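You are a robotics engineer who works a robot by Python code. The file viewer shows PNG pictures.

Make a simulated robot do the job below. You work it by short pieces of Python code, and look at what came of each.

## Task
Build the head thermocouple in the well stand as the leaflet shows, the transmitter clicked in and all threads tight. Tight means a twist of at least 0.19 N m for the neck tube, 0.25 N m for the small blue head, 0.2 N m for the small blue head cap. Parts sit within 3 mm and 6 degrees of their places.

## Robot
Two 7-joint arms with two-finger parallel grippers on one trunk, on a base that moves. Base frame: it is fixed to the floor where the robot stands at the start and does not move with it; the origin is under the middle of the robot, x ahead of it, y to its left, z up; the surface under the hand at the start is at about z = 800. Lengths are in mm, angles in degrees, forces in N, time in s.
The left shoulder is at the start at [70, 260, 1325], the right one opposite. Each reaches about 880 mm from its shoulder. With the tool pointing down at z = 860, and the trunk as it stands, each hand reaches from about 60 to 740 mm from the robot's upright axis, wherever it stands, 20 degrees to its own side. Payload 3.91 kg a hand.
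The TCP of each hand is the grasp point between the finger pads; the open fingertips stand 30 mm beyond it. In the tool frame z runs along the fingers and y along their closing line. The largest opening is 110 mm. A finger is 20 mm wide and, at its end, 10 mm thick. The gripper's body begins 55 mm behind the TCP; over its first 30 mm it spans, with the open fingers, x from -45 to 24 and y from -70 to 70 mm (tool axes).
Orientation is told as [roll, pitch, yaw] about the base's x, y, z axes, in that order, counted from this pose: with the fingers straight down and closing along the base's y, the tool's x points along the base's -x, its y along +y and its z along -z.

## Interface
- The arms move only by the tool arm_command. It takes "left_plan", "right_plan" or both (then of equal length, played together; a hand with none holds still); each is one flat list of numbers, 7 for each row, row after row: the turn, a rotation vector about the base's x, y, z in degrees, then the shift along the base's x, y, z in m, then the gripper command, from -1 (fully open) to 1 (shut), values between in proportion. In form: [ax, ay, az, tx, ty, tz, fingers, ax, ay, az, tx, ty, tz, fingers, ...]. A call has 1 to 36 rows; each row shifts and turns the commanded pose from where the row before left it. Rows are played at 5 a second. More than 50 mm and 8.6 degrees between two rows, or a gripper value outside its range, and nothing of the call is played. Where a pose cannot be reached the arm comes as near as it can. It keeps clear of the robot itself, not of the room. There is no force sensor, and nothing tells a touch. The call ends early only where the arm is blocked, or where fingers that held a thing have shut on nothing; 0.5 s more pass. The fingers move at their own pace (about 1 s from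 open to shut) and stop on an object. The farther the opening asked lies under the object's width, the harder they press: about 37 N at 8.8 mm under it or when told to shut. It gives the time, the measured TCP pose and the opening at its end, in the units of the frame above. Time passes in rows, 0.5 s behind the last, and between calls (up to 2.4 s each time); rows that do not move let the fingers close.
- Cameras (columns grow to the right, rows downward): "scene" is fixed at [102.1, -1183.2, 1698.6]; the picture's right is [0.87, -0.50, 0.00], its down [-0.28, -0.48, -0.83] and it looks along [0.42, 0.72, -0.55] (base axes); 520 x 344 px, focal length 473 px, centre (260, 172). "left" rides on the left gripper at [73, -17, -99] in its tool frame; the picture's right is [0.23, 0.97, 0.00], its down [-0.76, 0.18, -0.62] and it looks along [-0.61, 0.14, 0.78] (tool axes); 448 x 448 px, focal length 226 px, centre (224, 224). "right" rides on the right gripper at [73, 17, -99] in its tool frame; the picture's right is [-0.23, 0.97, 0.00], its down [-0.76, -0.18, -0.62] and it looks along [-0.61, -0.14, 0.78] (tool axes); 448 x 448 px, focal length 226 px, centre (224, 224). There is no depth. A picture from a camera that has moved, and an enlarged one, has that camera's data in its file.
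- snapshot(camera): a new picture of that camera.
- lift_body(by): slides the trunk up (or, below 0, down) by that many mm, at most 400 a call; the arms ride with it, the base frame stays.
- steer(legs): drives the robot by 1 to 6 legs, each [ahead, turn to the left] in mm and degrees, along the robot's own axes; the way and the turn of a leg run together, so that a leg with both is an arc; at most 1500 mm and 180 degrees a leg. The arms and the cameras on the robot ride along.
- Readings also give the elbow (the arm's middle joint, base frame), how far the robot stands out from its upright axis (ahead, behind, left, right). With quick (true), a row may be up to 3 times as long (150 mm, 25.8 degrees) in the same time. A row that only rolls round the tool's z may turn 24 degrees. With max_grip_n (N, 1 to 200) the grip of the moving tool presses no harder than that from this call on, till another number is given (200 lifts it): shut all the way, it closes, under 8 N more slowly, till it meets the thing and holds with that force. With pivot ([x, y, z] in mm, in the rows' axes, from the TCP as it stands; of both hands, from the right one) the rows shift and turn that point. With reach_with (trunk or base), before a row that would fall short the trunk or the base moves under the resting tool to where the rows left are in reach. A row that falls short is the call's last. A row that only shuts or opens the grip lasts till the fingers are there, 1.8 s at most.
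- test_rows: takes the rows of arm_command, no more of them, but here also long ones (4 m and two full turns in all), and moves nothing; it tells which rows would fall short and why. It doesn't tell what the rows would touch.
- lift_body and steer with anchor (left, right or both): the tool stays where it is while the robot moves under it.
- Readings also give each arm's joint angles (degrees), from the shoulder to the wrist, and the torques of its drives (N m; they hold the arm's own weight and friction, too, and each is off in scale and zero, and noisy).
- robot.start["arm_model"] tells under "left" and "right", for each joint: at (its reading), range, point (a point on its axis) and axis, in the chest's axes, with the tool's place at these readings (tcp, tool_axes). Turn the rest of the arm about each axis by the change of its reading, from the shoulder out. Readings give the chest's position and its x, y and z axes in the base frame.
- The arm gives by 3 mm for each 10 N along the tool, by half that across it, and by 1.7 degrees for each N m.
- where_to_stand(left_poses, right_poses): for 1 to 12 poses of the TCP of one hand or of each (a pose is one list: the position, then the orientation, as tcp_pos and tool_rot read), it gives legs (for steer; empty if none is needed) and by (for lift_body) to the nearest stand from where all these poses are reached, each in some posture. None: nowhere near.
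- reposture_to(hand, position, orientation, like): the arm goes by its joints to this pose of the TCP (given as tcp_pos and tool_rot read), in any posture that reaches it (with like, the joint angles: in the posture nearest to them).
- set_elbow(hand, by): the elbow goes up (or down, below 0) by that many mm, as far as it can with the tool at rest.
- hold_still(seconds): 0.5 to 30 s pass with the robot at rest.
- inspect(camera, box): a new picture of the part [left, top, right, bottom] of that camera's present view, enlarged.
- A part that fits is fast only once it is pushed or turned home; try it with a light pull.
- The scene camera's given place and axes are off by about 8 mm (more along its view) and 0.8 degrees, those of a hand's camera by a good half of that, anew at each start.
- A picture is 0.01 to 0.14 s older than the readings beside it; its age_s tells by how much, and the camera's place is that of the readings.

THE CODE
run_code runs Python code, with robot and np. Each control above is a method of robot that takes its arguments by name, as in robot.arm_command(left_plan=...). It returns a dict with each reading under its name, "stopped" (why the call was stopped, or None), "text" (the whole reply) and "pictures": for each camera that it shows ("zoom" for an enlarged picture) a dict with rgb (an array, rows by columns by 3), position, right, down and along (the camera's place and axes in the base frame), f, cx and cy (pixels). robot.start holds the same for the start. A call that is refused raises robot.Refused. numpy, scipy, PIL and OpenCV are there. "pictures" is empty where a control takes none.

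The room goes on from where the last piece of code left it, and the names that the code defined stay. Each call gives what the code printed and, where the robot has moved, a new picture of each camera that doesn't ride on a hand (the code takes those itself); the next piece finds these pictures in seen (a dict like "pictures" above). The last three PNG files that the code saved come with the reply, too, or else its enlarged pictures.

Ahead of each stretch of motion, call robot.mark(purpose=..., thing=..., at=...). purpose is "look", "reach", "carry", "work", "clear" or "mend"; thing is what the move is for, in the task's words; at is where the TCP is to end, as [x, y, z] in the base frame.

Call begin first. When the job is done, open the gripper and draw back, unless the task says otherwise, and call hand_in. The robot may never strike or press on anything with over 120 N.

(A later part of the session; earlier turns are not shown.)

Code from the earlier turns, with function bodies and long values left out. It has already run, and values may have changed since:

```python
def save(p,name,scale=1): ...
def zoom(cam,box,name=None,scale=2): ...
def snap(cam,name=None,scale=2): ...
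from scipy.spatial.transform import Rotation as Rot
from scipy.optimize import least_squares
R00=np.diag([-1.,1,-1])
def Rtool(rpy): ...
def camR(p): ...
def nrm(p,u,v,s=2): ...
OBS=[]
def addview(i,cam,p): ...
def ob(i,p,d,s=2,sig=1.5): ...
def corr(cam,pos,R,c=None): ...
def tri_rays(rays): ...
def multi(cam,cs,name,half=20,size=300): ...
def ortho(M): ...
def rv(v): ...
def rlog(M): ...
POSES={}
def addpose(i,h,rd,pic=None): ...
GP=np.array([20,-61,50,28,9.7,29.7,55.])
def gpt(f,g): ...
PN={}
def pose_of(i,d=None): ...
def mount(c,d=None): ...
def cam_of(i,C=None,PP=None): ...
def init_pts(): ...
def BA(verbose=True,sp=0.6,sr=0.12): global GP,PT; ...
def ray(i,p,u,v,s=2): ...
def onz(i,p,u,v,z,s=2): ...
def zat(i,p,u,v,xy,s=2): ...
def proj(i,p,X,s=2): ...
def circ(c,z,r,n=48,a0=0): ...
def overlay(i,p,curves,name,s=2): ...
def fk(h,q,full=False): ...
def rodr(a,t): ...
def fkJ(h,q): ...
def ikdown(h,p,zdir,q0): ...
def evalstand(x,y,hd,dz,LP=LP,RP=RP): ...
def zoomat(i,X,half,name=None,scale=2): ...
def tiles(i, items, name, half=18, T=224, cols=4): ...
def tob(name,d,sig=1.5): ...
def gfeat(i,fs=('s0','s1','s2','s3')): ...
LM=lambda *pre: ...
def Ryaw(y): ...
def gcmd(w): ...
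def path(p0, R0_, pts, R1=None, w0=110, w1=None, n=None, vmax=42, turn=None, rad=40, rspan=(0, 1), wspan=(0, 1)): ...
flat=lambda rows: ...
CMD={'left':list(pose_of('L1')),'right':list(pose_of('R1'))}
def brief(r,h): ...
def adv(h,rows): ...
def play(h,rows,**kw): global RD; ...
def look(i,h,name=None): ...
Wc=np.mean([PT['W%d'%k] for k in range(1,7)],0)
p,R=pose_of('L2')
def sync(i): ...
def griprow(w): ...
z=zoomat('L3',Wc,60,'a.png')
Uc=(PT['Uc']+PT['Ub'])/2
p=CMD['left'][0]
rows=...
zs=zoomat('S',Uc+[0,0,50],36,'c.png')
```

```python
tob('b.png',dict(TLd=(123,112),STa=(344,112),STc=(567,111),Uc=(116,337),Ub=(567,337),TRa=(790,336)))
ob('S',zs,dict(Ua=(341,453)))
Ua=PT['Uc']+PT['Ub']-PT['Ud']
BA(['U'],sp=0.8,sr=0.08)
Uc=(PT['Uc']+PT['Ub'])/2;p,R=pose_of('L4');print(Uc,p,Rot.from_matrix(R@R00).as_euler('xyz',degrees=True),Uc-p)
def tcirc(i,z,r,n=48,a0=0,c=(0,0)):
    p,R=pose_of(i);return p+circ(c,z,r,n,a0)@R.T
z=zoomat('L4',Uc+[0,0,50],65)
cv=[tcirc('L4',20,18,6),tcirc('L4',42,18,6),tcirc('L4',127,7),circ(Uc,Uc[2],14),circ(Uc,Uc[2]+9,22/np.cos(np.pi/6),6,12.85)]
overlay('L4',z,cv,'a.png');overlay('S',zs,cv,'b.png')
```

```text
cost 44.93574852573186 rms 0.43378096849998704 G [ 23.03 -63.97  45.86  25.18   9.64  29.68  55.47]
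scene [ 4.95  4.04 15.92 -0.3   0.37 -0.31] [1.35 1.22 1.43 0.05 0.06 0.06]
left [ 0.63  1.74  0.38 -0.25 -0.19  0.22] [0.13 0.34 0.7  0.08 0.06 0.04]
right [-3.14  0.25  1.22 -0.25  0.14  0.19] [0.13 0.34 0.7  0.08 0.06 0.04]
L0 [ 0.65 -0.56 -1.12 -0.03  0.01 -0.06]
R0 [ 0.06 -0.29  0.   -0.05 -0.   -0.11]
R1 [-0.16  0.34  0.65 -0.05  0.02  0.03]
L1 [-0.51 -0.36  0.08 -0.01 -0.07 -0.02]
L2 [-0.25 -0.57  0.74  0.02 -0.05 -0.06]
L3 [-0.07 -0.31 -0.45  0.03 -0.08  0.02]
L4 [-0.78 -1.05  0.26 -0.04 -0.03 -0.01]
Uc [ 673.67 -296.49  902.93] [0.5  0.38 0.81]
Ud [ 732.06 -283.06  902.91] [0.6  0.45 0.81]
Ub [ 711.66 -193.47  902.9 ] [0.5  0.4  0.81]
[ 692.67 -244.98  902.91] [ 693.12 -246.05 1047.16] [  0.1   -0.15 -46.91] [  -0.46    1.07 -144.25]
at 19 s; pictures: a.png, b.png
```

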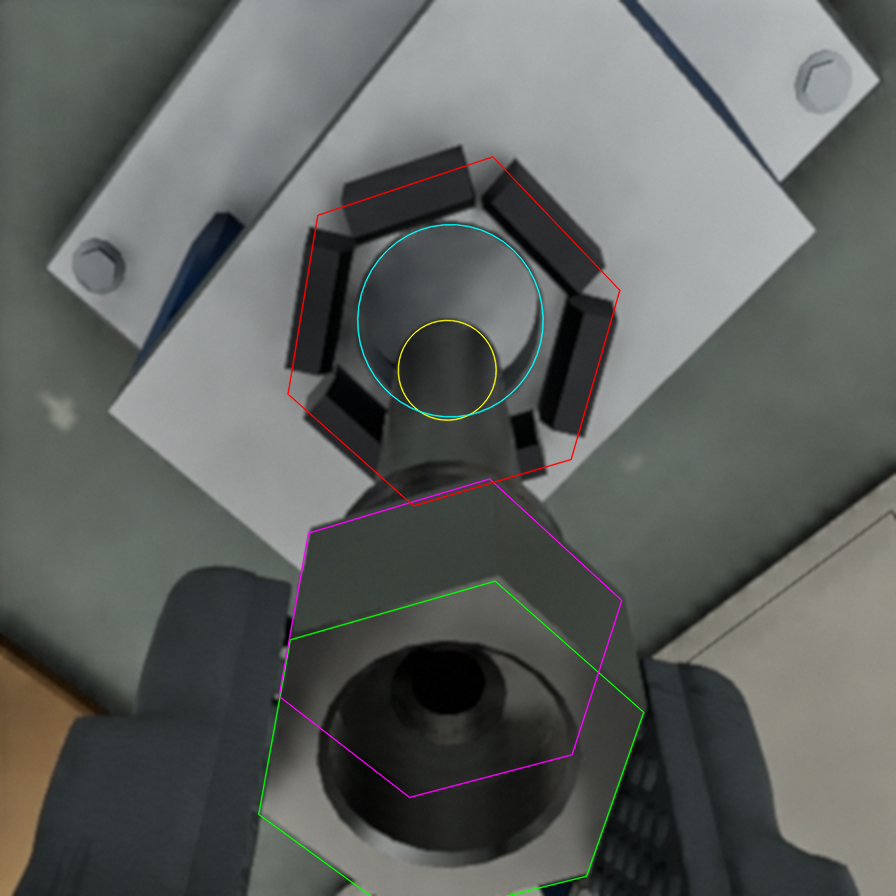

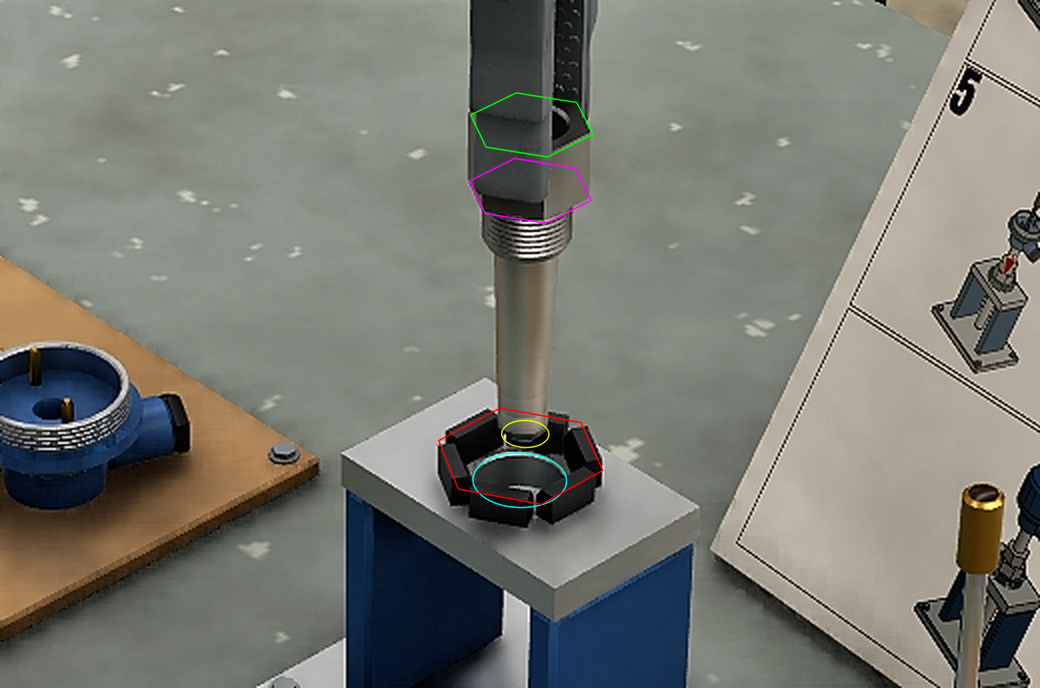

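```python
sync('L4')
T=Uc+[0.2,-0.25,0]
play('left',np.vstack([path(*CMD['left'],[[T[0],T[1],1000],[T[0],T[1],944.5]],Ryaw(-47.1),0,0,vmax=13,rspan=(0,.5))]))
La=look('L5','left')
z=zoomat('L5',Uc+[0,0,15],60,'a.png')
zs=zoomat('S',Uc+[0,0,0],28,'c.png')
tiles('L5',LM('TL','U','ST','TR'),'b.png')
```

```text
t 21.2 stopped None | left [692.9, -245.1, 945.9] [-0.2, -0.1, -47.2] w 30.7 
  q [80.9, -6.9, -119.7, 72.3, -59.7, -0.9, 129.1] tau [20.83, -0.21, 3.72, 1.79, -1.3, 0.36, 0.16] 
  cmd [ 692.87 -245.23  944.5 ] [  0.    0.  -47.1] chest [203.0, -194.8, 1408.8]
L5 tcp [ 692.9 -245.1  945.9] by cam [ 693.42 -245.85  945.55]
b.png [('TLd', (112, 112)), ('STa', (336, 112)), ('STc', (560, 112)), ('STd', (784, 112)), ('Uc', (112, 336)), ('Ud', (336, 336)), ('Ub', (560, 336)), ('TRa', (784, 336)), ('TRb', (112, 560)), ('TRc', (336, 560))]
at 21 s; pictures: scene, a.png, c.png, b.png
```

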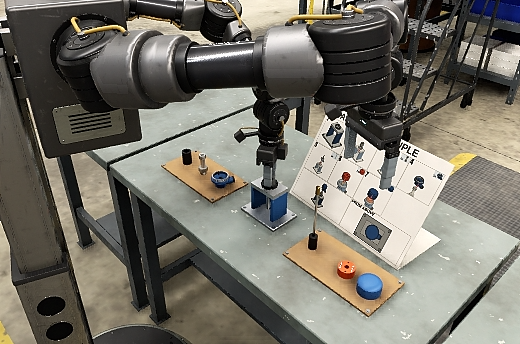

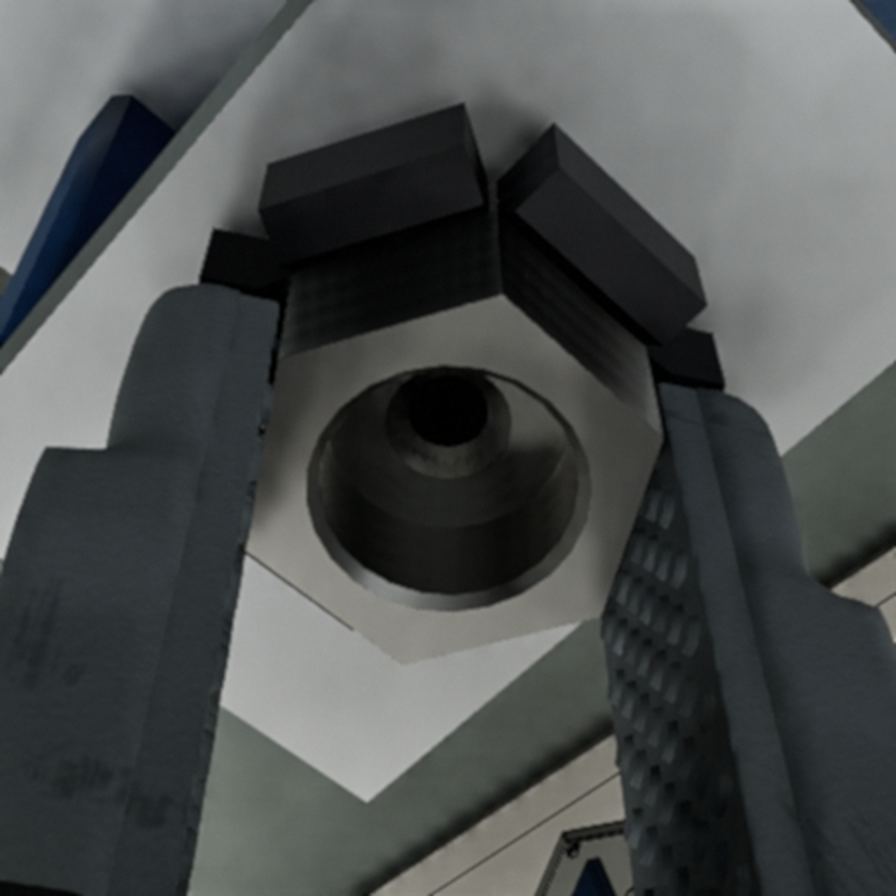

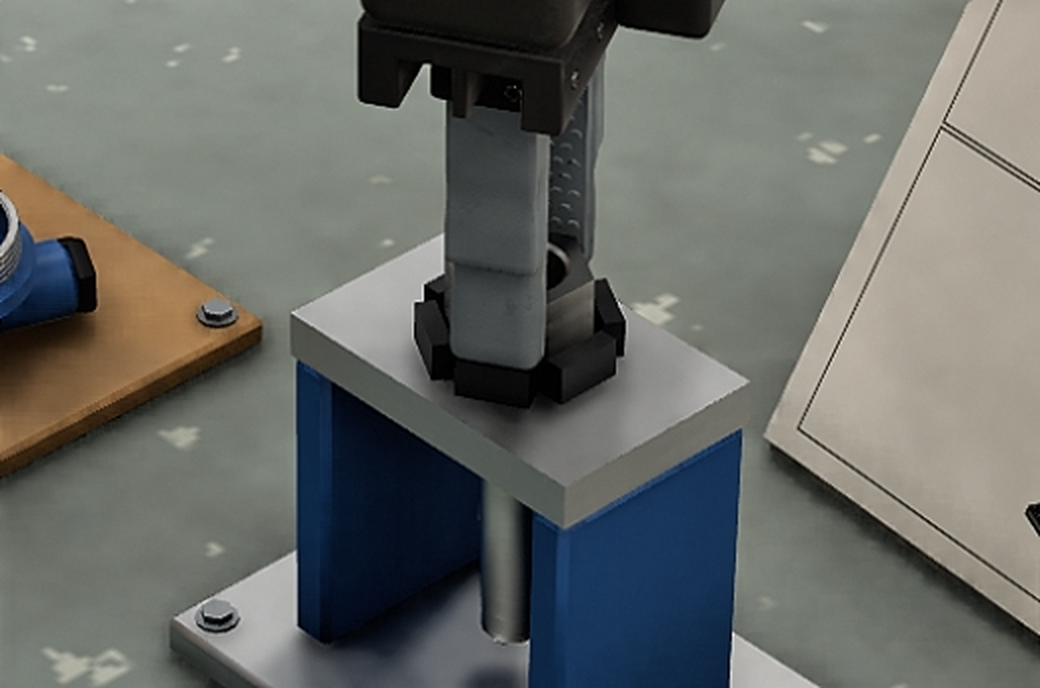

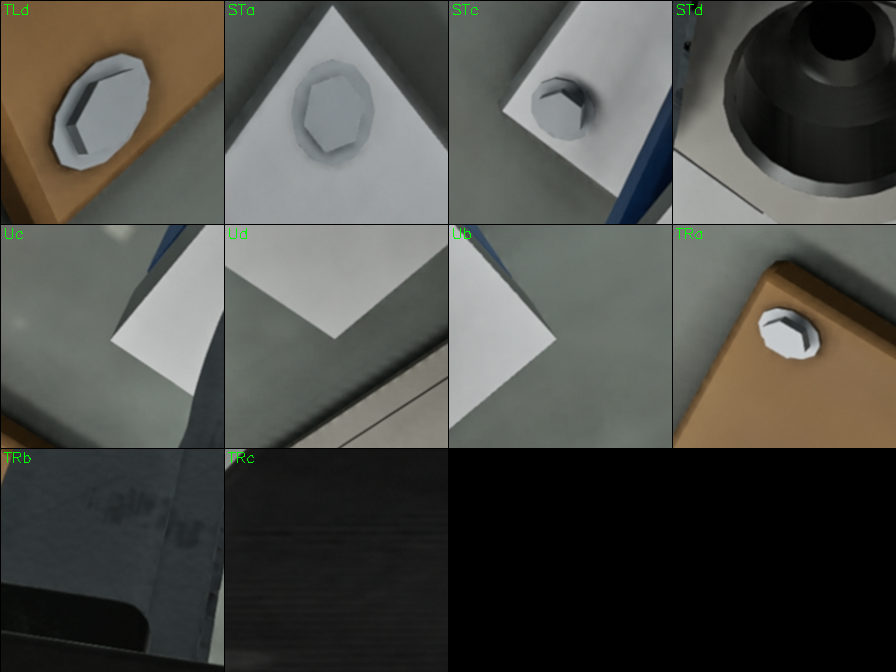

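```python
tob('b.png',dict(TLd=(112,112),STa=(334,113),STc=(559,114),Uc=(110,340),Ud=(335,339),Ub=(557,339),TRa=(784,337)))
BA(['U','N'],sp=0.8,sr=0.08);sync('L5');print(CMD['left'][0])
Nc=PT['Ntop'].copy();p=CMD['left'][0]
robot.mark(purpose='clear',thing='thermowell',at=[693,-245,985])
play('left',griprow(46))
robot.mark(purpose='reach',thing='neck tube',at=[608,33,853])
play('left',path(*CMD['left'],[[p[0],p[1],1000],[Nc[0],Nc[1],985],[Nc[0],Nc[1],928]],Ryaw(-17.5),46,52,rad=30,rspan=(.15,.9),wspan=(.2,.5)))
La=look('L6','left')
z=zoomat('L6',Nc-[0,0,30],55,'a.png')
zs=zoomat('S',Uc+[0,0,0],28,'c.png')
tiles('L6',LM('TL','N','pin'),'b.png')
```

```text
cost 47.23974546490434 rms 0.42324587488802484 G [ 23.09 -64.02  45.85  25.18   9.64  29.68  55.49]
scene [ 4.87  4.15 16.01 -0.3   0.38 -0.32] [1.32 1.17 1.37 0.05 0.06 0.05]
left [ 0.67  1.7   0.31 -0.27 -0.22  0.22] [0.13 0.34 0.69 0.07 0.05 0.04]
right [-3.16  0.21  1.16 -0.26  0.15  0.19] [0.13 0.34 0.69 0.07 0.06 0.04]
L0 [ 0.62 -0.6  -1.1  -0.04  0.02 -0.06]
R0 [ 0.08 -0.34  0.03 -0.06  0.   -0.1 ]
R1 [-0.16  0.33  0.71 -0.05  0.02  0.03]
L1 [-0.52 -0.34  0.13 -0.01 -0.07 -0.02]
L2 [-0.21 -0.66  0.76  0.03 -0.05 -0.06]
L3 [-0.07 -0.31 -0.45  0.03 -0.08  0.02]
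L4 [-0.78 -1.12  0.31 -0.03 -0.03  0.  ]
L5 [ 0.22 -0.15 -0.38 -0.02 -0.04 -0.09]
Ntop [608.27  33.04 881.73] [0.47 0.42 0.88]
Uc [ 673.68 -296.59  903.13] [0.43 0.34 0.76]
Ud [ 732.08 -283.11  903.11] [0.48 0.36 0.76]
Ub [ 711.59 -193.64  903.1 ] [0.43 0.35 0.76]
N6 [597.01  22.23 833.22] [0.51 0.47 0.91]
N1 [593.28  38.08 833.33] [0.5  0.46 0.92]
[ 693.12 -245.25  945.52]
t 22.0 stopped None | left [693.9, -242.7, 945.7] [0.4, -0.1, -47.3] w 46.0 
  q [80.9, -7.0, -119.9, 72.2, -60.0, -1.1, 129.2] tau [20.55, -2.0, 4.37, 0.89, -0.38, 0.38, 0.09] 
  cmd [ 693.12 -245.25  945.52] [ -0.18  -0.14 -47.29] chest [202.6, -193.3, 1408.8]
t 25.5 stopped None | left [608.8, 35.7, 928.3] [0.5, 0.0, -17.4] w 53.0 
  q [78.1, 35.8, -122.4, 112.8, -56.3, -24.2, 150.3] tau [16.52, 0.77, 4.24, 3.91, -0.46, 0.36, 0.18] 
  cmd [608.27  33.04 928.  ] [  0.    0.  -17.5] chest [202.7, -193.4, 1407.3]
L6 tcp [608.8  35.7 928.3] by cam [609.01  34.21 927.92]
b.png [('TLb', (112, 112)), ('Ntop', (336, 112)), ('TLc', (560, 112)), ('TLd', (784, 112)), ('pinL', (112, 336)), ('pinR', (336, 336)), ('N6', (560, 336)), ('N1', (784, 336))]
at 26 s; pictures: scene, a.png, c.png, b.png
```

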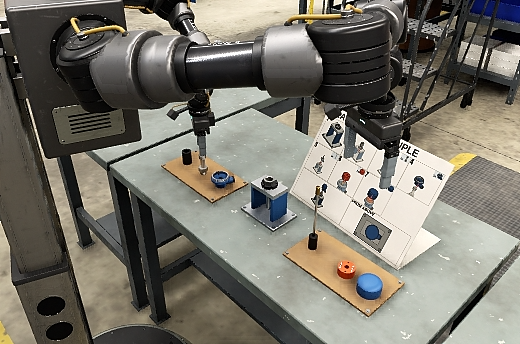

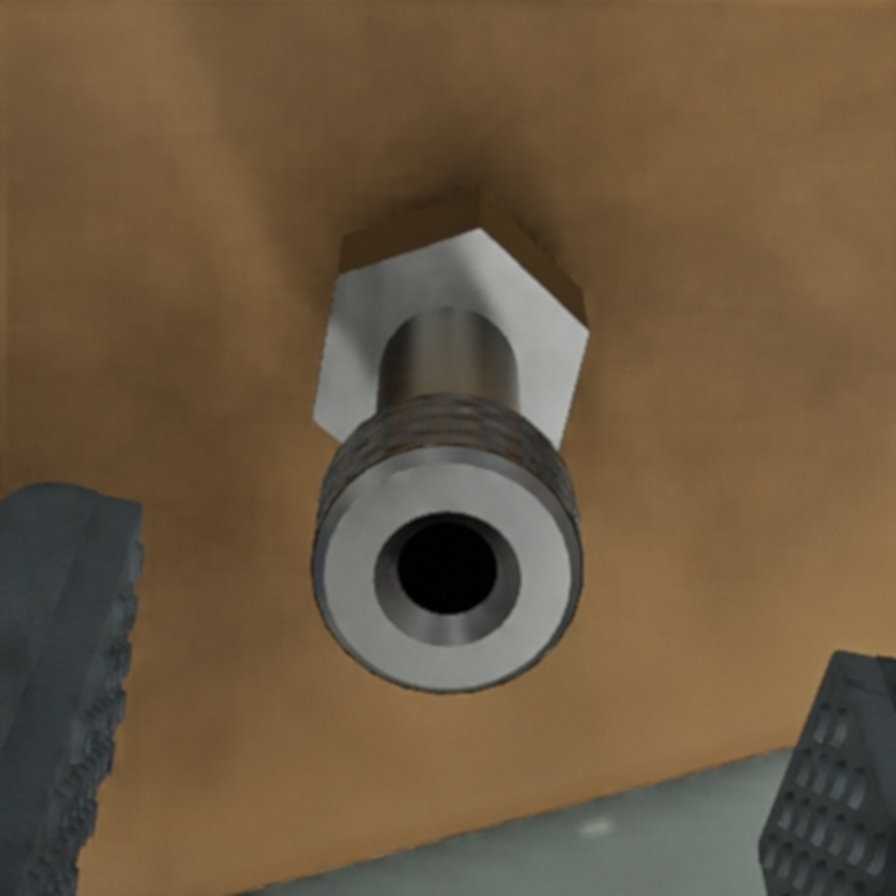

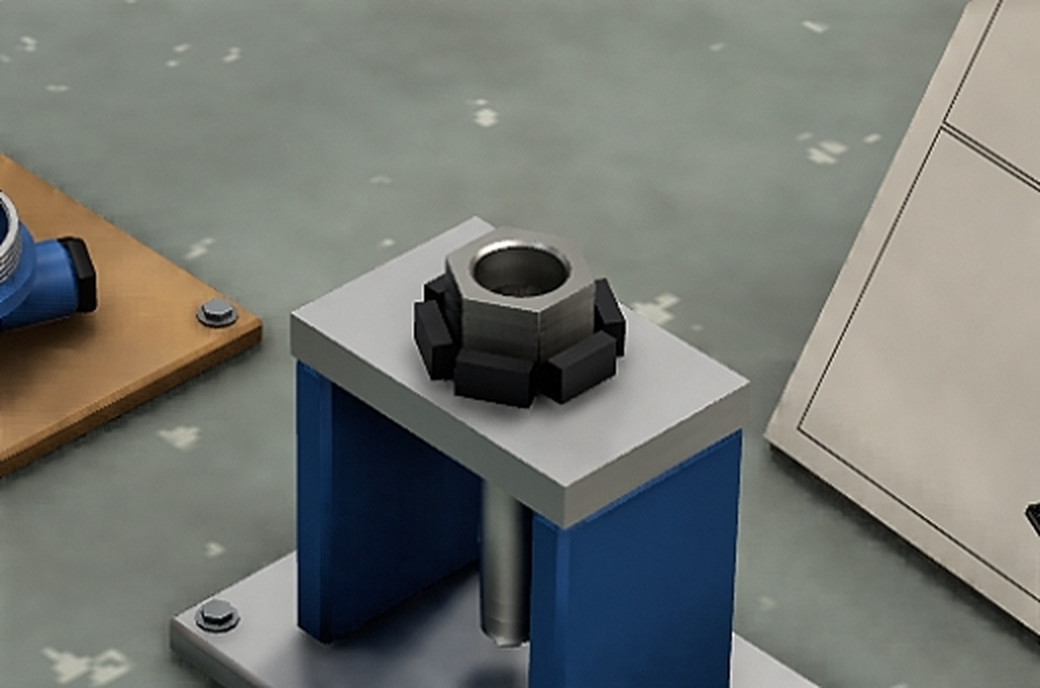

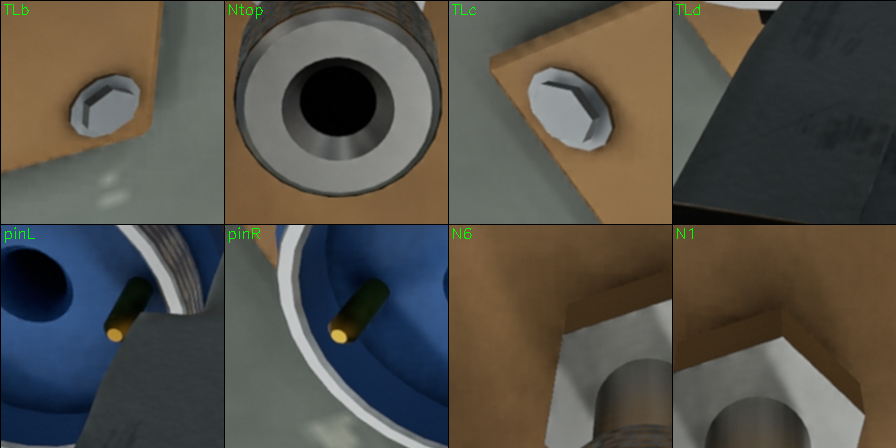

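```python
tob('b.png',dict(TLb=(110,109),Ntop=(338,109),TLc=(564,110),pinL=(115,335),pinR=(339,336),N6=(562,334),N1=(782,337)))
ZW=zs
BA(['U','N','pin'],sp=0.8,sr=0.08);sync('L6');print(CMD['left'][0])
Nc=PT['Ntop'].copy();zN=(PT['N6'][2]+PT['N1'][2])/2
qs=[onz('L6',z,*uv,zN) for uv in[(336,274),(480,227),(590,332),(313,418)]]
for q in qs:
    d=q-Nc;print(q,np.degrees(np.arctan2(d[1],d[0]))%60,np.hypot(d[0],d[1]))
print((qs[2]+qs[3])/2)
Uc=(PT['Uc']+PT['Ub'])/2
print('well top',zat('S',ZW,521,268,Uc),onz('S',ZW,521,268,Uc[2]+22))
rows=np.vstack([path(*CMD['left'],[[Nc[0],Nc[1],890],[Nc[0],Nc[1],853]],Ryaw(-17.5),52,42,vmax=20,rspan=(0,.5)),griprow(0)])
play('left',rows,max_grip_n=25)
La=look('L7','left')
z=zoomat('L7',Nc-[0,0,30],80)
zs=zoomat('S',Nc-[0,0,30],28)
cv=[tcirc('L7',19.8,15.8,6),tcirc('L7',32,15.8,6),tcirc('L7',-28.7,11.7),tcirc('L7',46,9.5)]
overlay('L7',z,cv,'a.png');overlay('S',zs,cv,'b.png')
```

```text
cost 51.81229821430152 rms 0.4360746391719933 G [ 23.1  -64.05  45.86  25.18   9.64  29.68  55.5 ]
scene [ 4.84  4.03 15.7  -0.31  0.38 -0.32] [1.29 1.15 1.32 0.05 0.06 0.05]
left [ 0.66  1.71  0.28 -0.27 -0.21  0.23] [0.12 0.33 0.69 0.07 0.05 0.03]
right [-3.16  0.23  1.13 -0.26  0.15  0.19] [0.12 0.33 0.69 0.07 0.06 0.04]
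L0 [ 0.63 -0.55 -1.16 -0.03  0.02 -0.05]
R0 [ 0.06 -0.35 -0.   -0.05  0.   -0.1 ]
R1 [-0.11  0.28  0.66 -0.06  0.02  0.02]
L1 [-0.49 -0.37  0.09 -0.01 -0.07 -0.02]
L2 [-0.23 -0.59  0.63  0.03 -0.04 -0.06]
L3 [-0.07 -0.31 -0.45  0.03 -0.08  0.02]
L4 [-0.77 -1.1   0.25 -0.03 -0.03  0.  ]
L5 [ 0.24 -0.11 -0.5  -0.02 -0.04 -0.09]
L6 [ 0.04 -0.83  0.27 -0.03 -0.03 -0.06]
Ntop [608.24  33.18 881.5 ] [0.44 0.35 0.83]
pinL [630.52 -38.22 850.15] [0.44 0.36 0.77]
pinR [626.27 -70.87 850.17] [0.43 0.35 0.77]
Uc [ 673.72 -296.56  902.97] [0.42 0.34 0.75]
Ud [ 732.14 -283.08  902.95] [0.47 0.35 0.75]
Ub [ 711.65 -193.57  902.93] [0.42 0.33 0.75]
N6 [596.96  22.4  832.98] [0.46 0.37 0.89]
N1 [593.39  37.91 833.29] [0.46 0.38 0.89]
[608.84  34.87 928.57]
[596.8   22.51 833.14] 42.987341055407796 15.64040586995128
[593.35  37.78 833.14] 42.836743635863655 15.586048338077074
[605.01  48.56 833.14] 41.86881593989334 15.716602069729875
[611.86  18.06 833.14] 43.460008207327405 15.54185594566474
[608.44  33.31 833.14]
well top [ 692.55 -244.98  925.42] [ 692.9  -244.4   924.95]
t 28.5 stopped None | left [607.3, 32.7, 853.3] [0.1, 0.3, -17.3] w 26.8 
  q [67.4, 33.9, -120.4, 100.1, -49.6, -25.8, 139.7] tau [17.05, 1.68, 3.49, 5.03, -0.1, 0.63, 0.08] 
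  cmd [608.24  33.18 853.  ] [  0.    0.  -17.5] chest [202.9, -193.3, 1407.0]
L7 tcp [607.3  32.7 853.3] by cam [606.37  31.42 853.05]
at 28 s; pictures: scene, a.png, b.png
```

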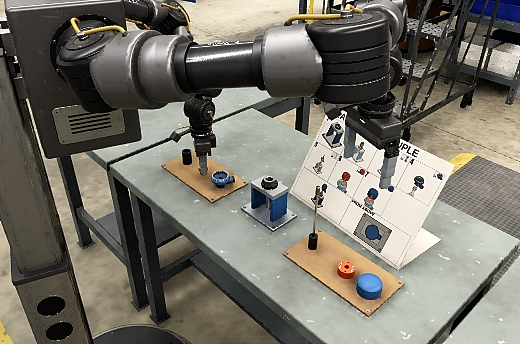

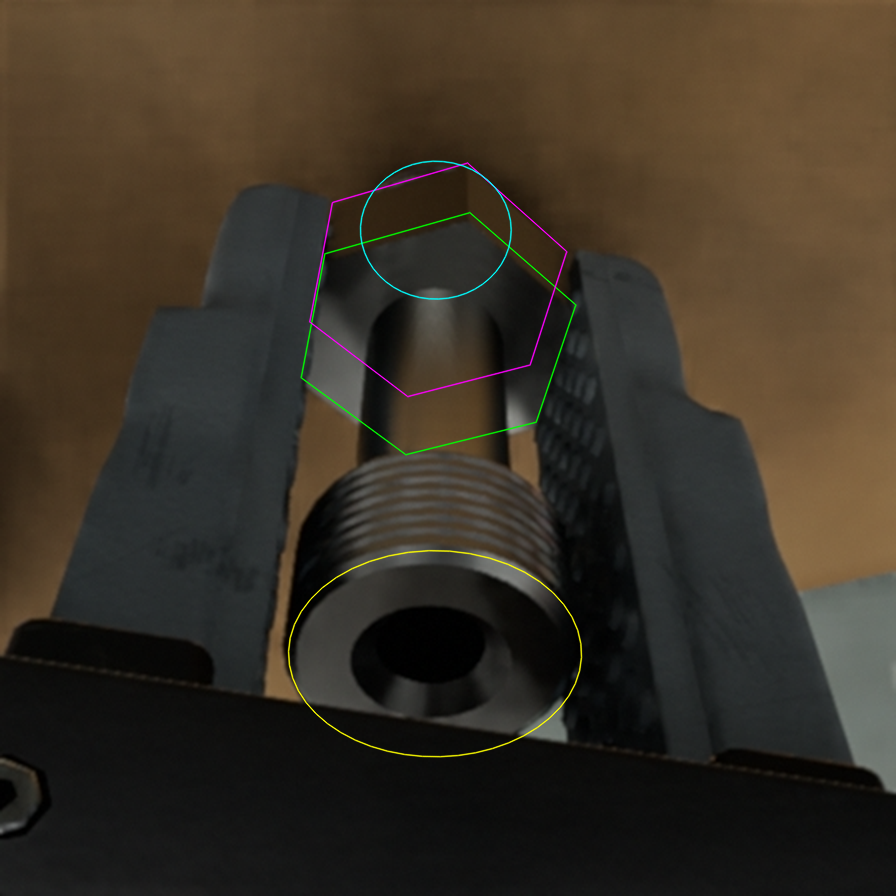

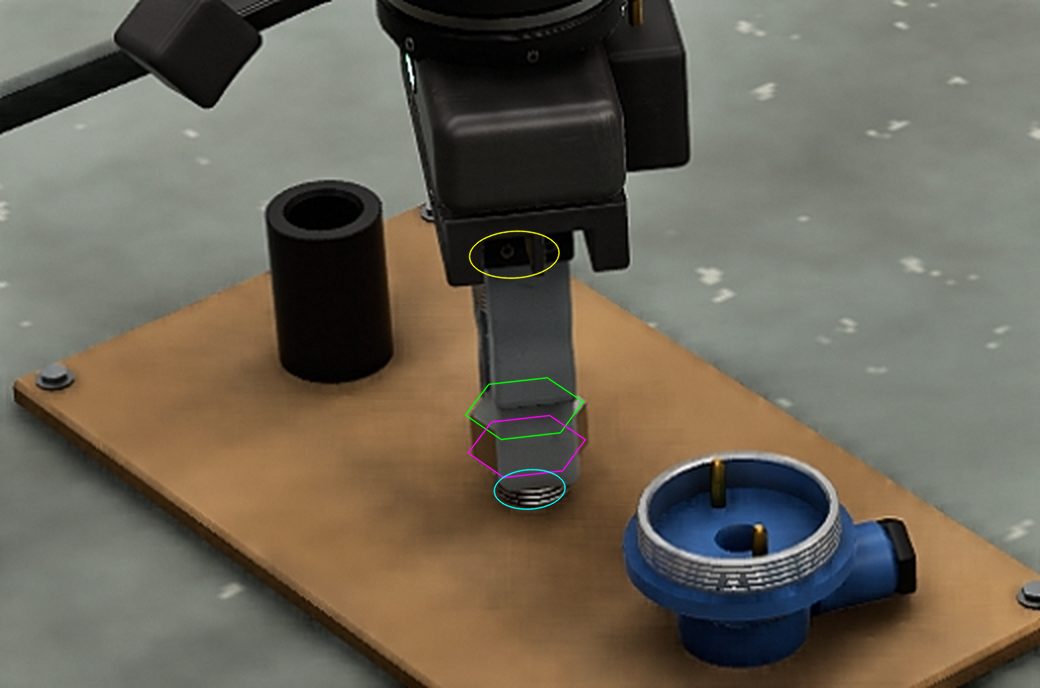

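```python
robot.mark(purpose='carry',thing='neck tube',at=[692,-245,965])
p=CMD['left'][0]
play('left',path(*CMD['left'],[[p[0],p[1],950],[Uc[0]-.8,Uc[1],1025],[Uc[0]-.8,Uc[1],980]],Ryaw(-15),0,0,vmax=38,rad=50))
La=look('L8','left')
z8=zoomat('L8',Uc+[0,0,55],90)
zs8=zoomat('S',Uc+[0,0,40],28)
tiles('L8',LM('TL','U','ST','TRa'),'c.png')
cv=[tcirc('L8',19.8,15.7,6,c=(-.8,0)),tcirc('L8',32,15.7,6,c=(-.8,0)),tcirc('L8',-28.7,11.7,c=(-.8,0)),tcirc('L8',46,9.5,c=(-.8,0)),circ(Uc,925.3,11.7)]
overlay('L8',z8,cv,'a.png');overlay('S',zs8,cv,'b.png')
```

```text
t 32.3 stopped None | left [690.5, -244.2, 978.9] [-0.2, 0.1, -14.8] w 26.8 
  q [80.8, -4.4, -110.3, 75.5, -68.5, -4.5, 161.0] tau [22.09, -0.91, 5.55, 2.41, -0.23, 0.42, 0.06] 
  cmd [ 691.88 -245.06  980.  ] [  0.   0. -15.] chest [203.1, -193.5, 1408.3]
L8 tcp [ 690.5 -244.2  978.9] by cam [ 689.47 -245.66  978.27]
c.png [('TLd', (112, 112)), ('STa', (336, 112)), ('STc', (560, 112)), ('STd', (784, 112)), ('Uc', (112, 336)), ('Ud', (336, 336)), ('Ub', (560, 336)), ('TRa', (784, 336))]
at 32 s; pictures: scene, c.png, a.png, b.png
```

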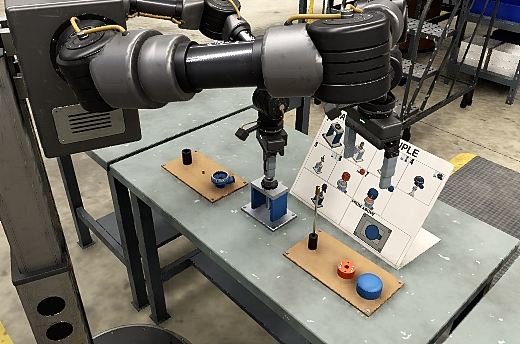

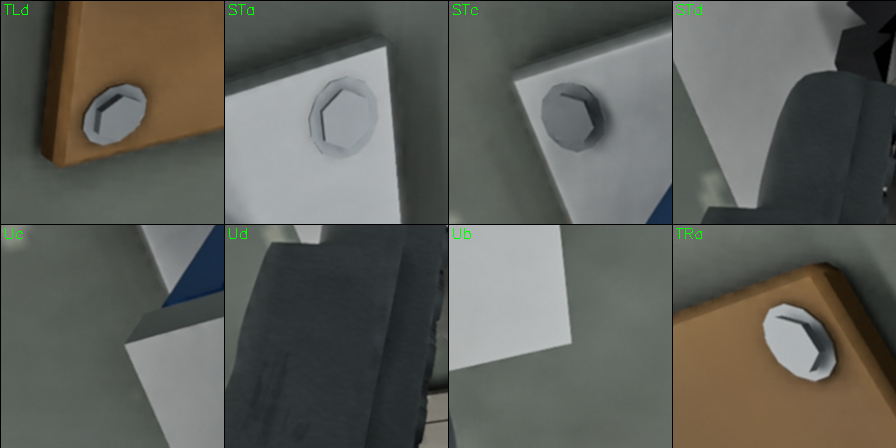

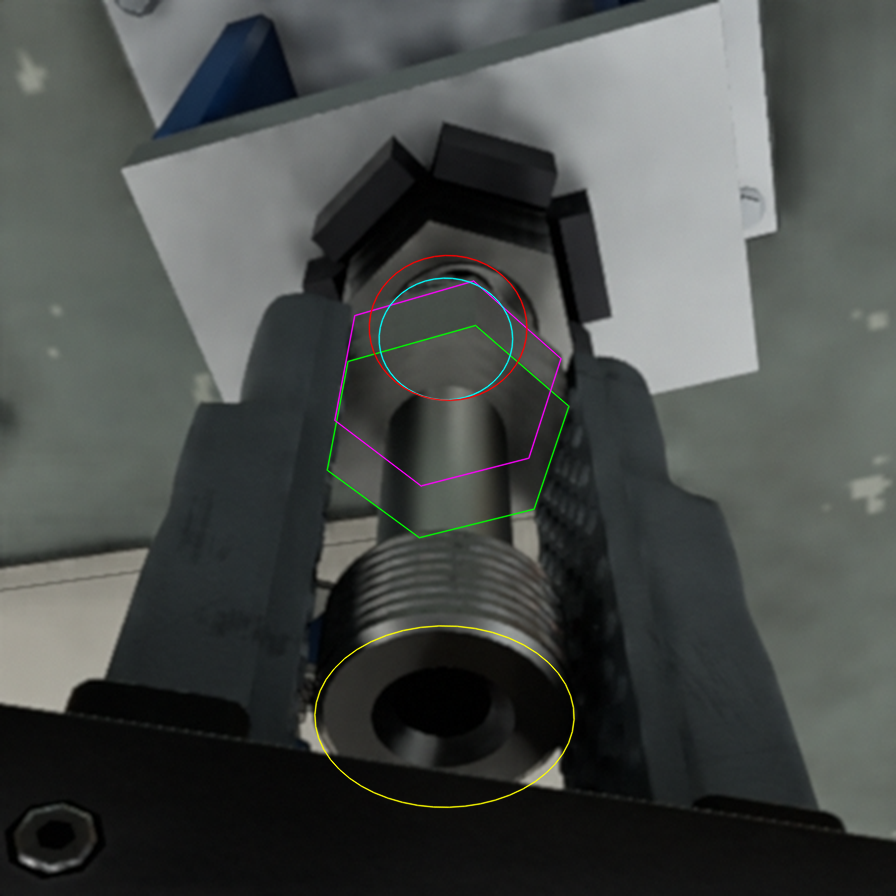

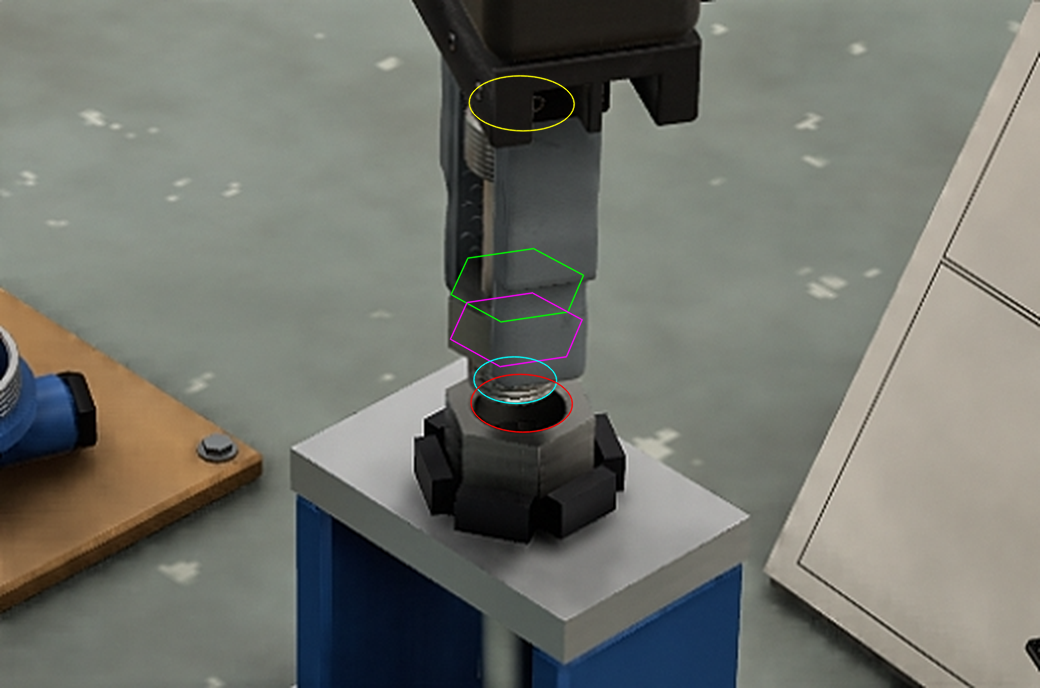

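```python
tob('c.png',dict(TLd=(118,118),STa=(347,121),STc=(571,121),Uc=(124,345),Ub=(571,343),TRa=(794,343)))
def pnp(i,sp=0.8,sr=0.07):
    oo=[o for o in OBS if o[0]==i and o[1] in PT];h=POSES[i][0];a,B=mount(h)
    og=[o for o in OBS if o[0]=='S' and o[1].endswith('@'+i)];so,sR=cam_of('S')
    def res(d):
        p,R=pose_of(i,d);o=p+R@a;C=R@B;r=[]
        for _,k,n,s in oo:
            q=(PT[k]-o)@C;r.append((q[:2]/q[2]-n)/s)
        for _,k,n,s in og:
            q=(p+R@gpt(k[2:].split('@')[0],GP)-so)@sR;r.append((q[:2]/q[2]-n)/s)
        for p1,R1 in POSES[i][1]: r+= [(p-p1)/sp,rlog(R@R1.T)/sr]
        return np.concatenate(r)
    s=least_squares(res,PN[i]);PN[i]=s.x;p,R=pose_of(i)
    print(i,'pose',p,Rot.from_matrix(R@R00).as_euler('xyz',degrees=True),'max res',np.abs(s.fun).max().round(2));return p,R
p,R=pnp('L8')
off=np.array([-.6,0,46]);print(p+R@off,Uc)
cv=[tcirc('L8',19.8,15.7,6,c=off),tcirc('L8',32,15.7,6,c=off),tcirc('L8',-28.7,11.7,c=off),tcirc('L8',46,9.5,c=off),circ(Uc,925.3,11.7),circ(Uc,925.3,18,6,12.9)]
overlay('L8',z8,cv,'a.png');overlay('S',zs8,cv,'b.png')
```

```text
L8 pose [ 688.99 -246.37  978.21] [ -0.23   0.1  -14.74] max res 2.72
[ 689.45 -246.69  932.21] [ 692.68 -245.06  902.95]
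at 32 s; pictures: a.png, b.png
```

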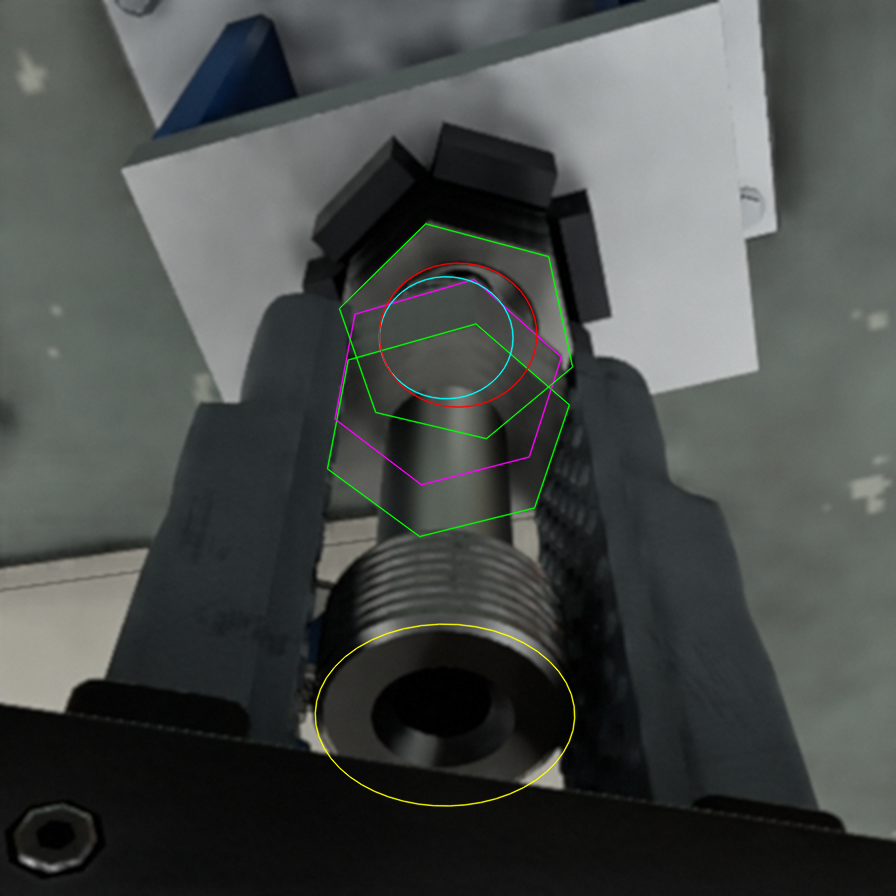

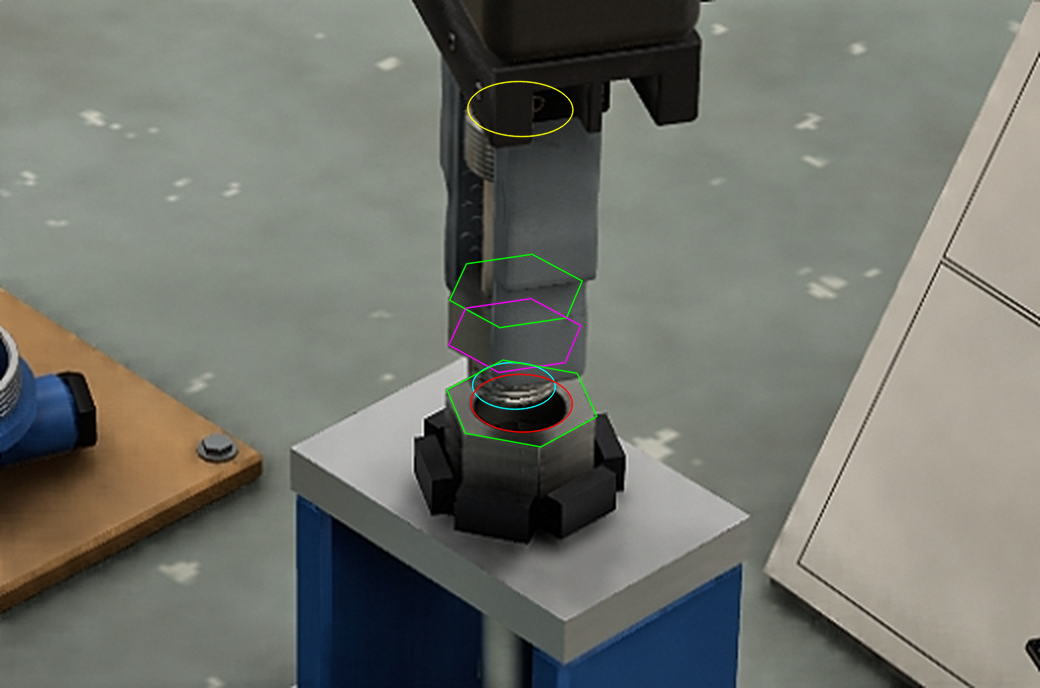

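```python
CMD['left'][0]=p.copy()
Ax=np.array([692.55,-244.95,0])
T=Ax-Ryaw(-15)@[-.6,0,0]
play('left',path(*CMD['left'],[[T[0],T[1],974],[T[0],T[1],961]],None,0,0,vmax=3.2,rad=2))
def check(i,h='left',X=None,hs=28,hh=90,lm=('U','STa','STc','STd')):
    look(i,h);X=Uc+[0,0,40] if X is None else X
    z=zoomat(i,X,hh,'a.png');zs=zoomat('S',X,hs,'b.png');tiles(i,LM(*lm),'c.png');return z,zs
z,zs=check('L9')
```

```text
t 34.3 stopped None | left [692.0, -243.5, 965.0] [-0.5, 0.1, -14.7] w 26.8 
  q [79.2, -4.5, -111.1, 72.9, -67.2, -4.7, 158.7] tau [19.72, 1.47, 3.11, 1.42, -1.07, -0.01, 0.05] 
  cmd [ 691.97 -244.79  961.  ] [  0.   0. -15.] chest [202.0, -195.1, 1408.2]
L9 tcp [ 692.  -243.5  965. ] by cam [ 692.64 -244.58  963.5 ]
c.png [('STa', (112, 112)), ('STc', (336, 112)), ('STd', (560, 112)), ('Uc', (784, 112)), ('Ud', (112, 336)), ('Ub', (336, 336))]
at 34 s; pictures: scene, a.png, b.png, c.png
```

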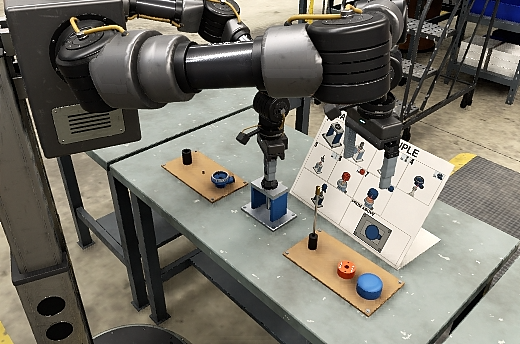

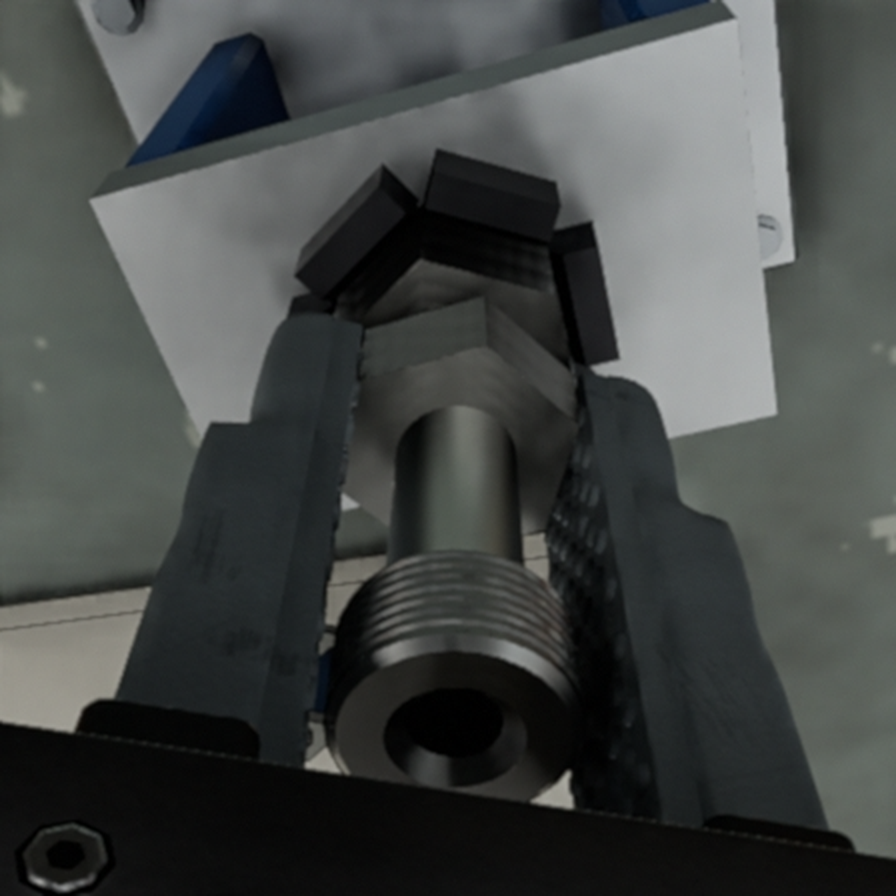

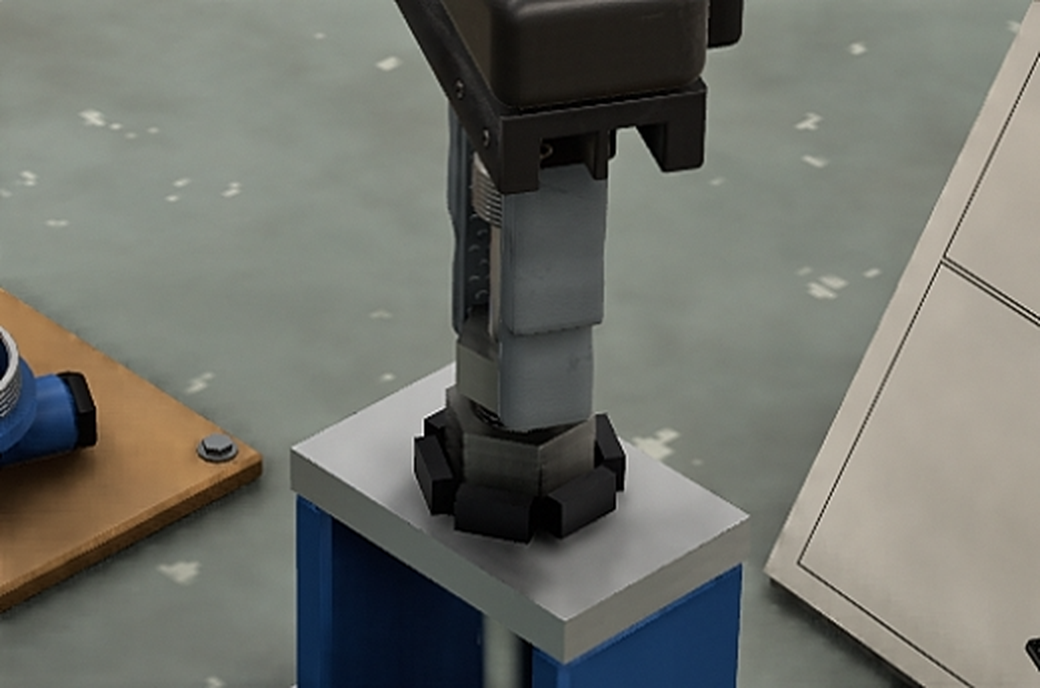

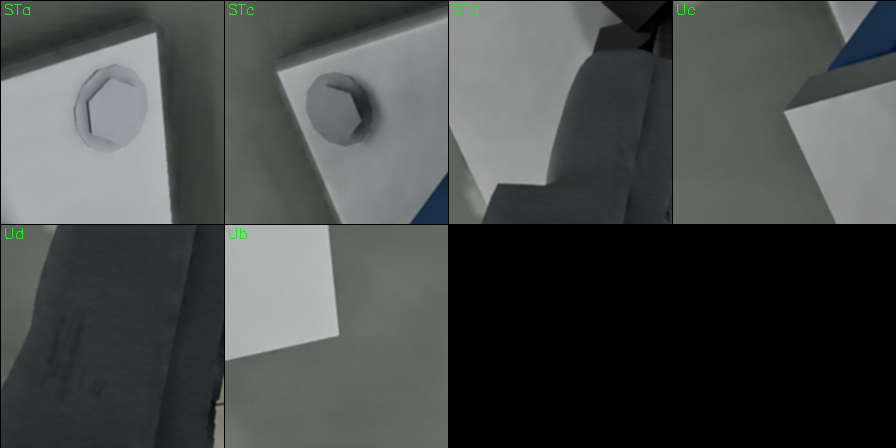

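```python
tob('c.png',dict(STa=(116,111),STc=(336,112),Uc=(784,111),Ub=(339,335)));pnp('L9')
print(robot.snapshot(camera='left').keys())
robot.mark(purpose='work',thing='neck tube',at=[692,-245,960])
def spin(deg,w=0,step=15):
    n=int(np.ceil(abs(deg)/step))+ (1 if abs(deg)>2*step else 0)
    v=np.ones(n)
    if n>2: v[0]=v[-1]=.5
    v=v/v.sum()*deg
    return np.array([[0,0,a,0,0,0,gcmd(w)] for a in v])
play('left',spin(-180),max_grip_n=18)
z,zs=check('L10')
```

```text
L9 pose [ 692.54 -244.27  963.87] [ -0.41   0.14 -14.76] max res 1.64
dict_keys(['stopped', 'text', 'taken', 'pictures'])
t 37.4 stopped None | left [692.8, -243.7, 963.1] [0.0, -0.1, 164.9] w 26.8 
  q [86.2, -8.2, -125.3, 76.0, -55.1, 3.9, -13.5] tau [21.74, 0.04, 2.83, 0.26, -0.81, -0.14, 0.06] 
  cmd [ 691.97 -244.79  961.  ] [  0.   0. 165.] chest [201.0, -193.9, 1408.4]
L10 tcp [ 692.8 -243.7  963.1] by cam [ 692.91 -244.5   964.08]
c.png [('STa', (112, 112)), ('STc', (336, 112)), ('STd', (560, 112)), ('Uc', (784, 112)), ('Ud', (112, 336)), ('Ub', (336, 336))]
at 37 s; pictures: scene, a.png, b.png, c.png
```

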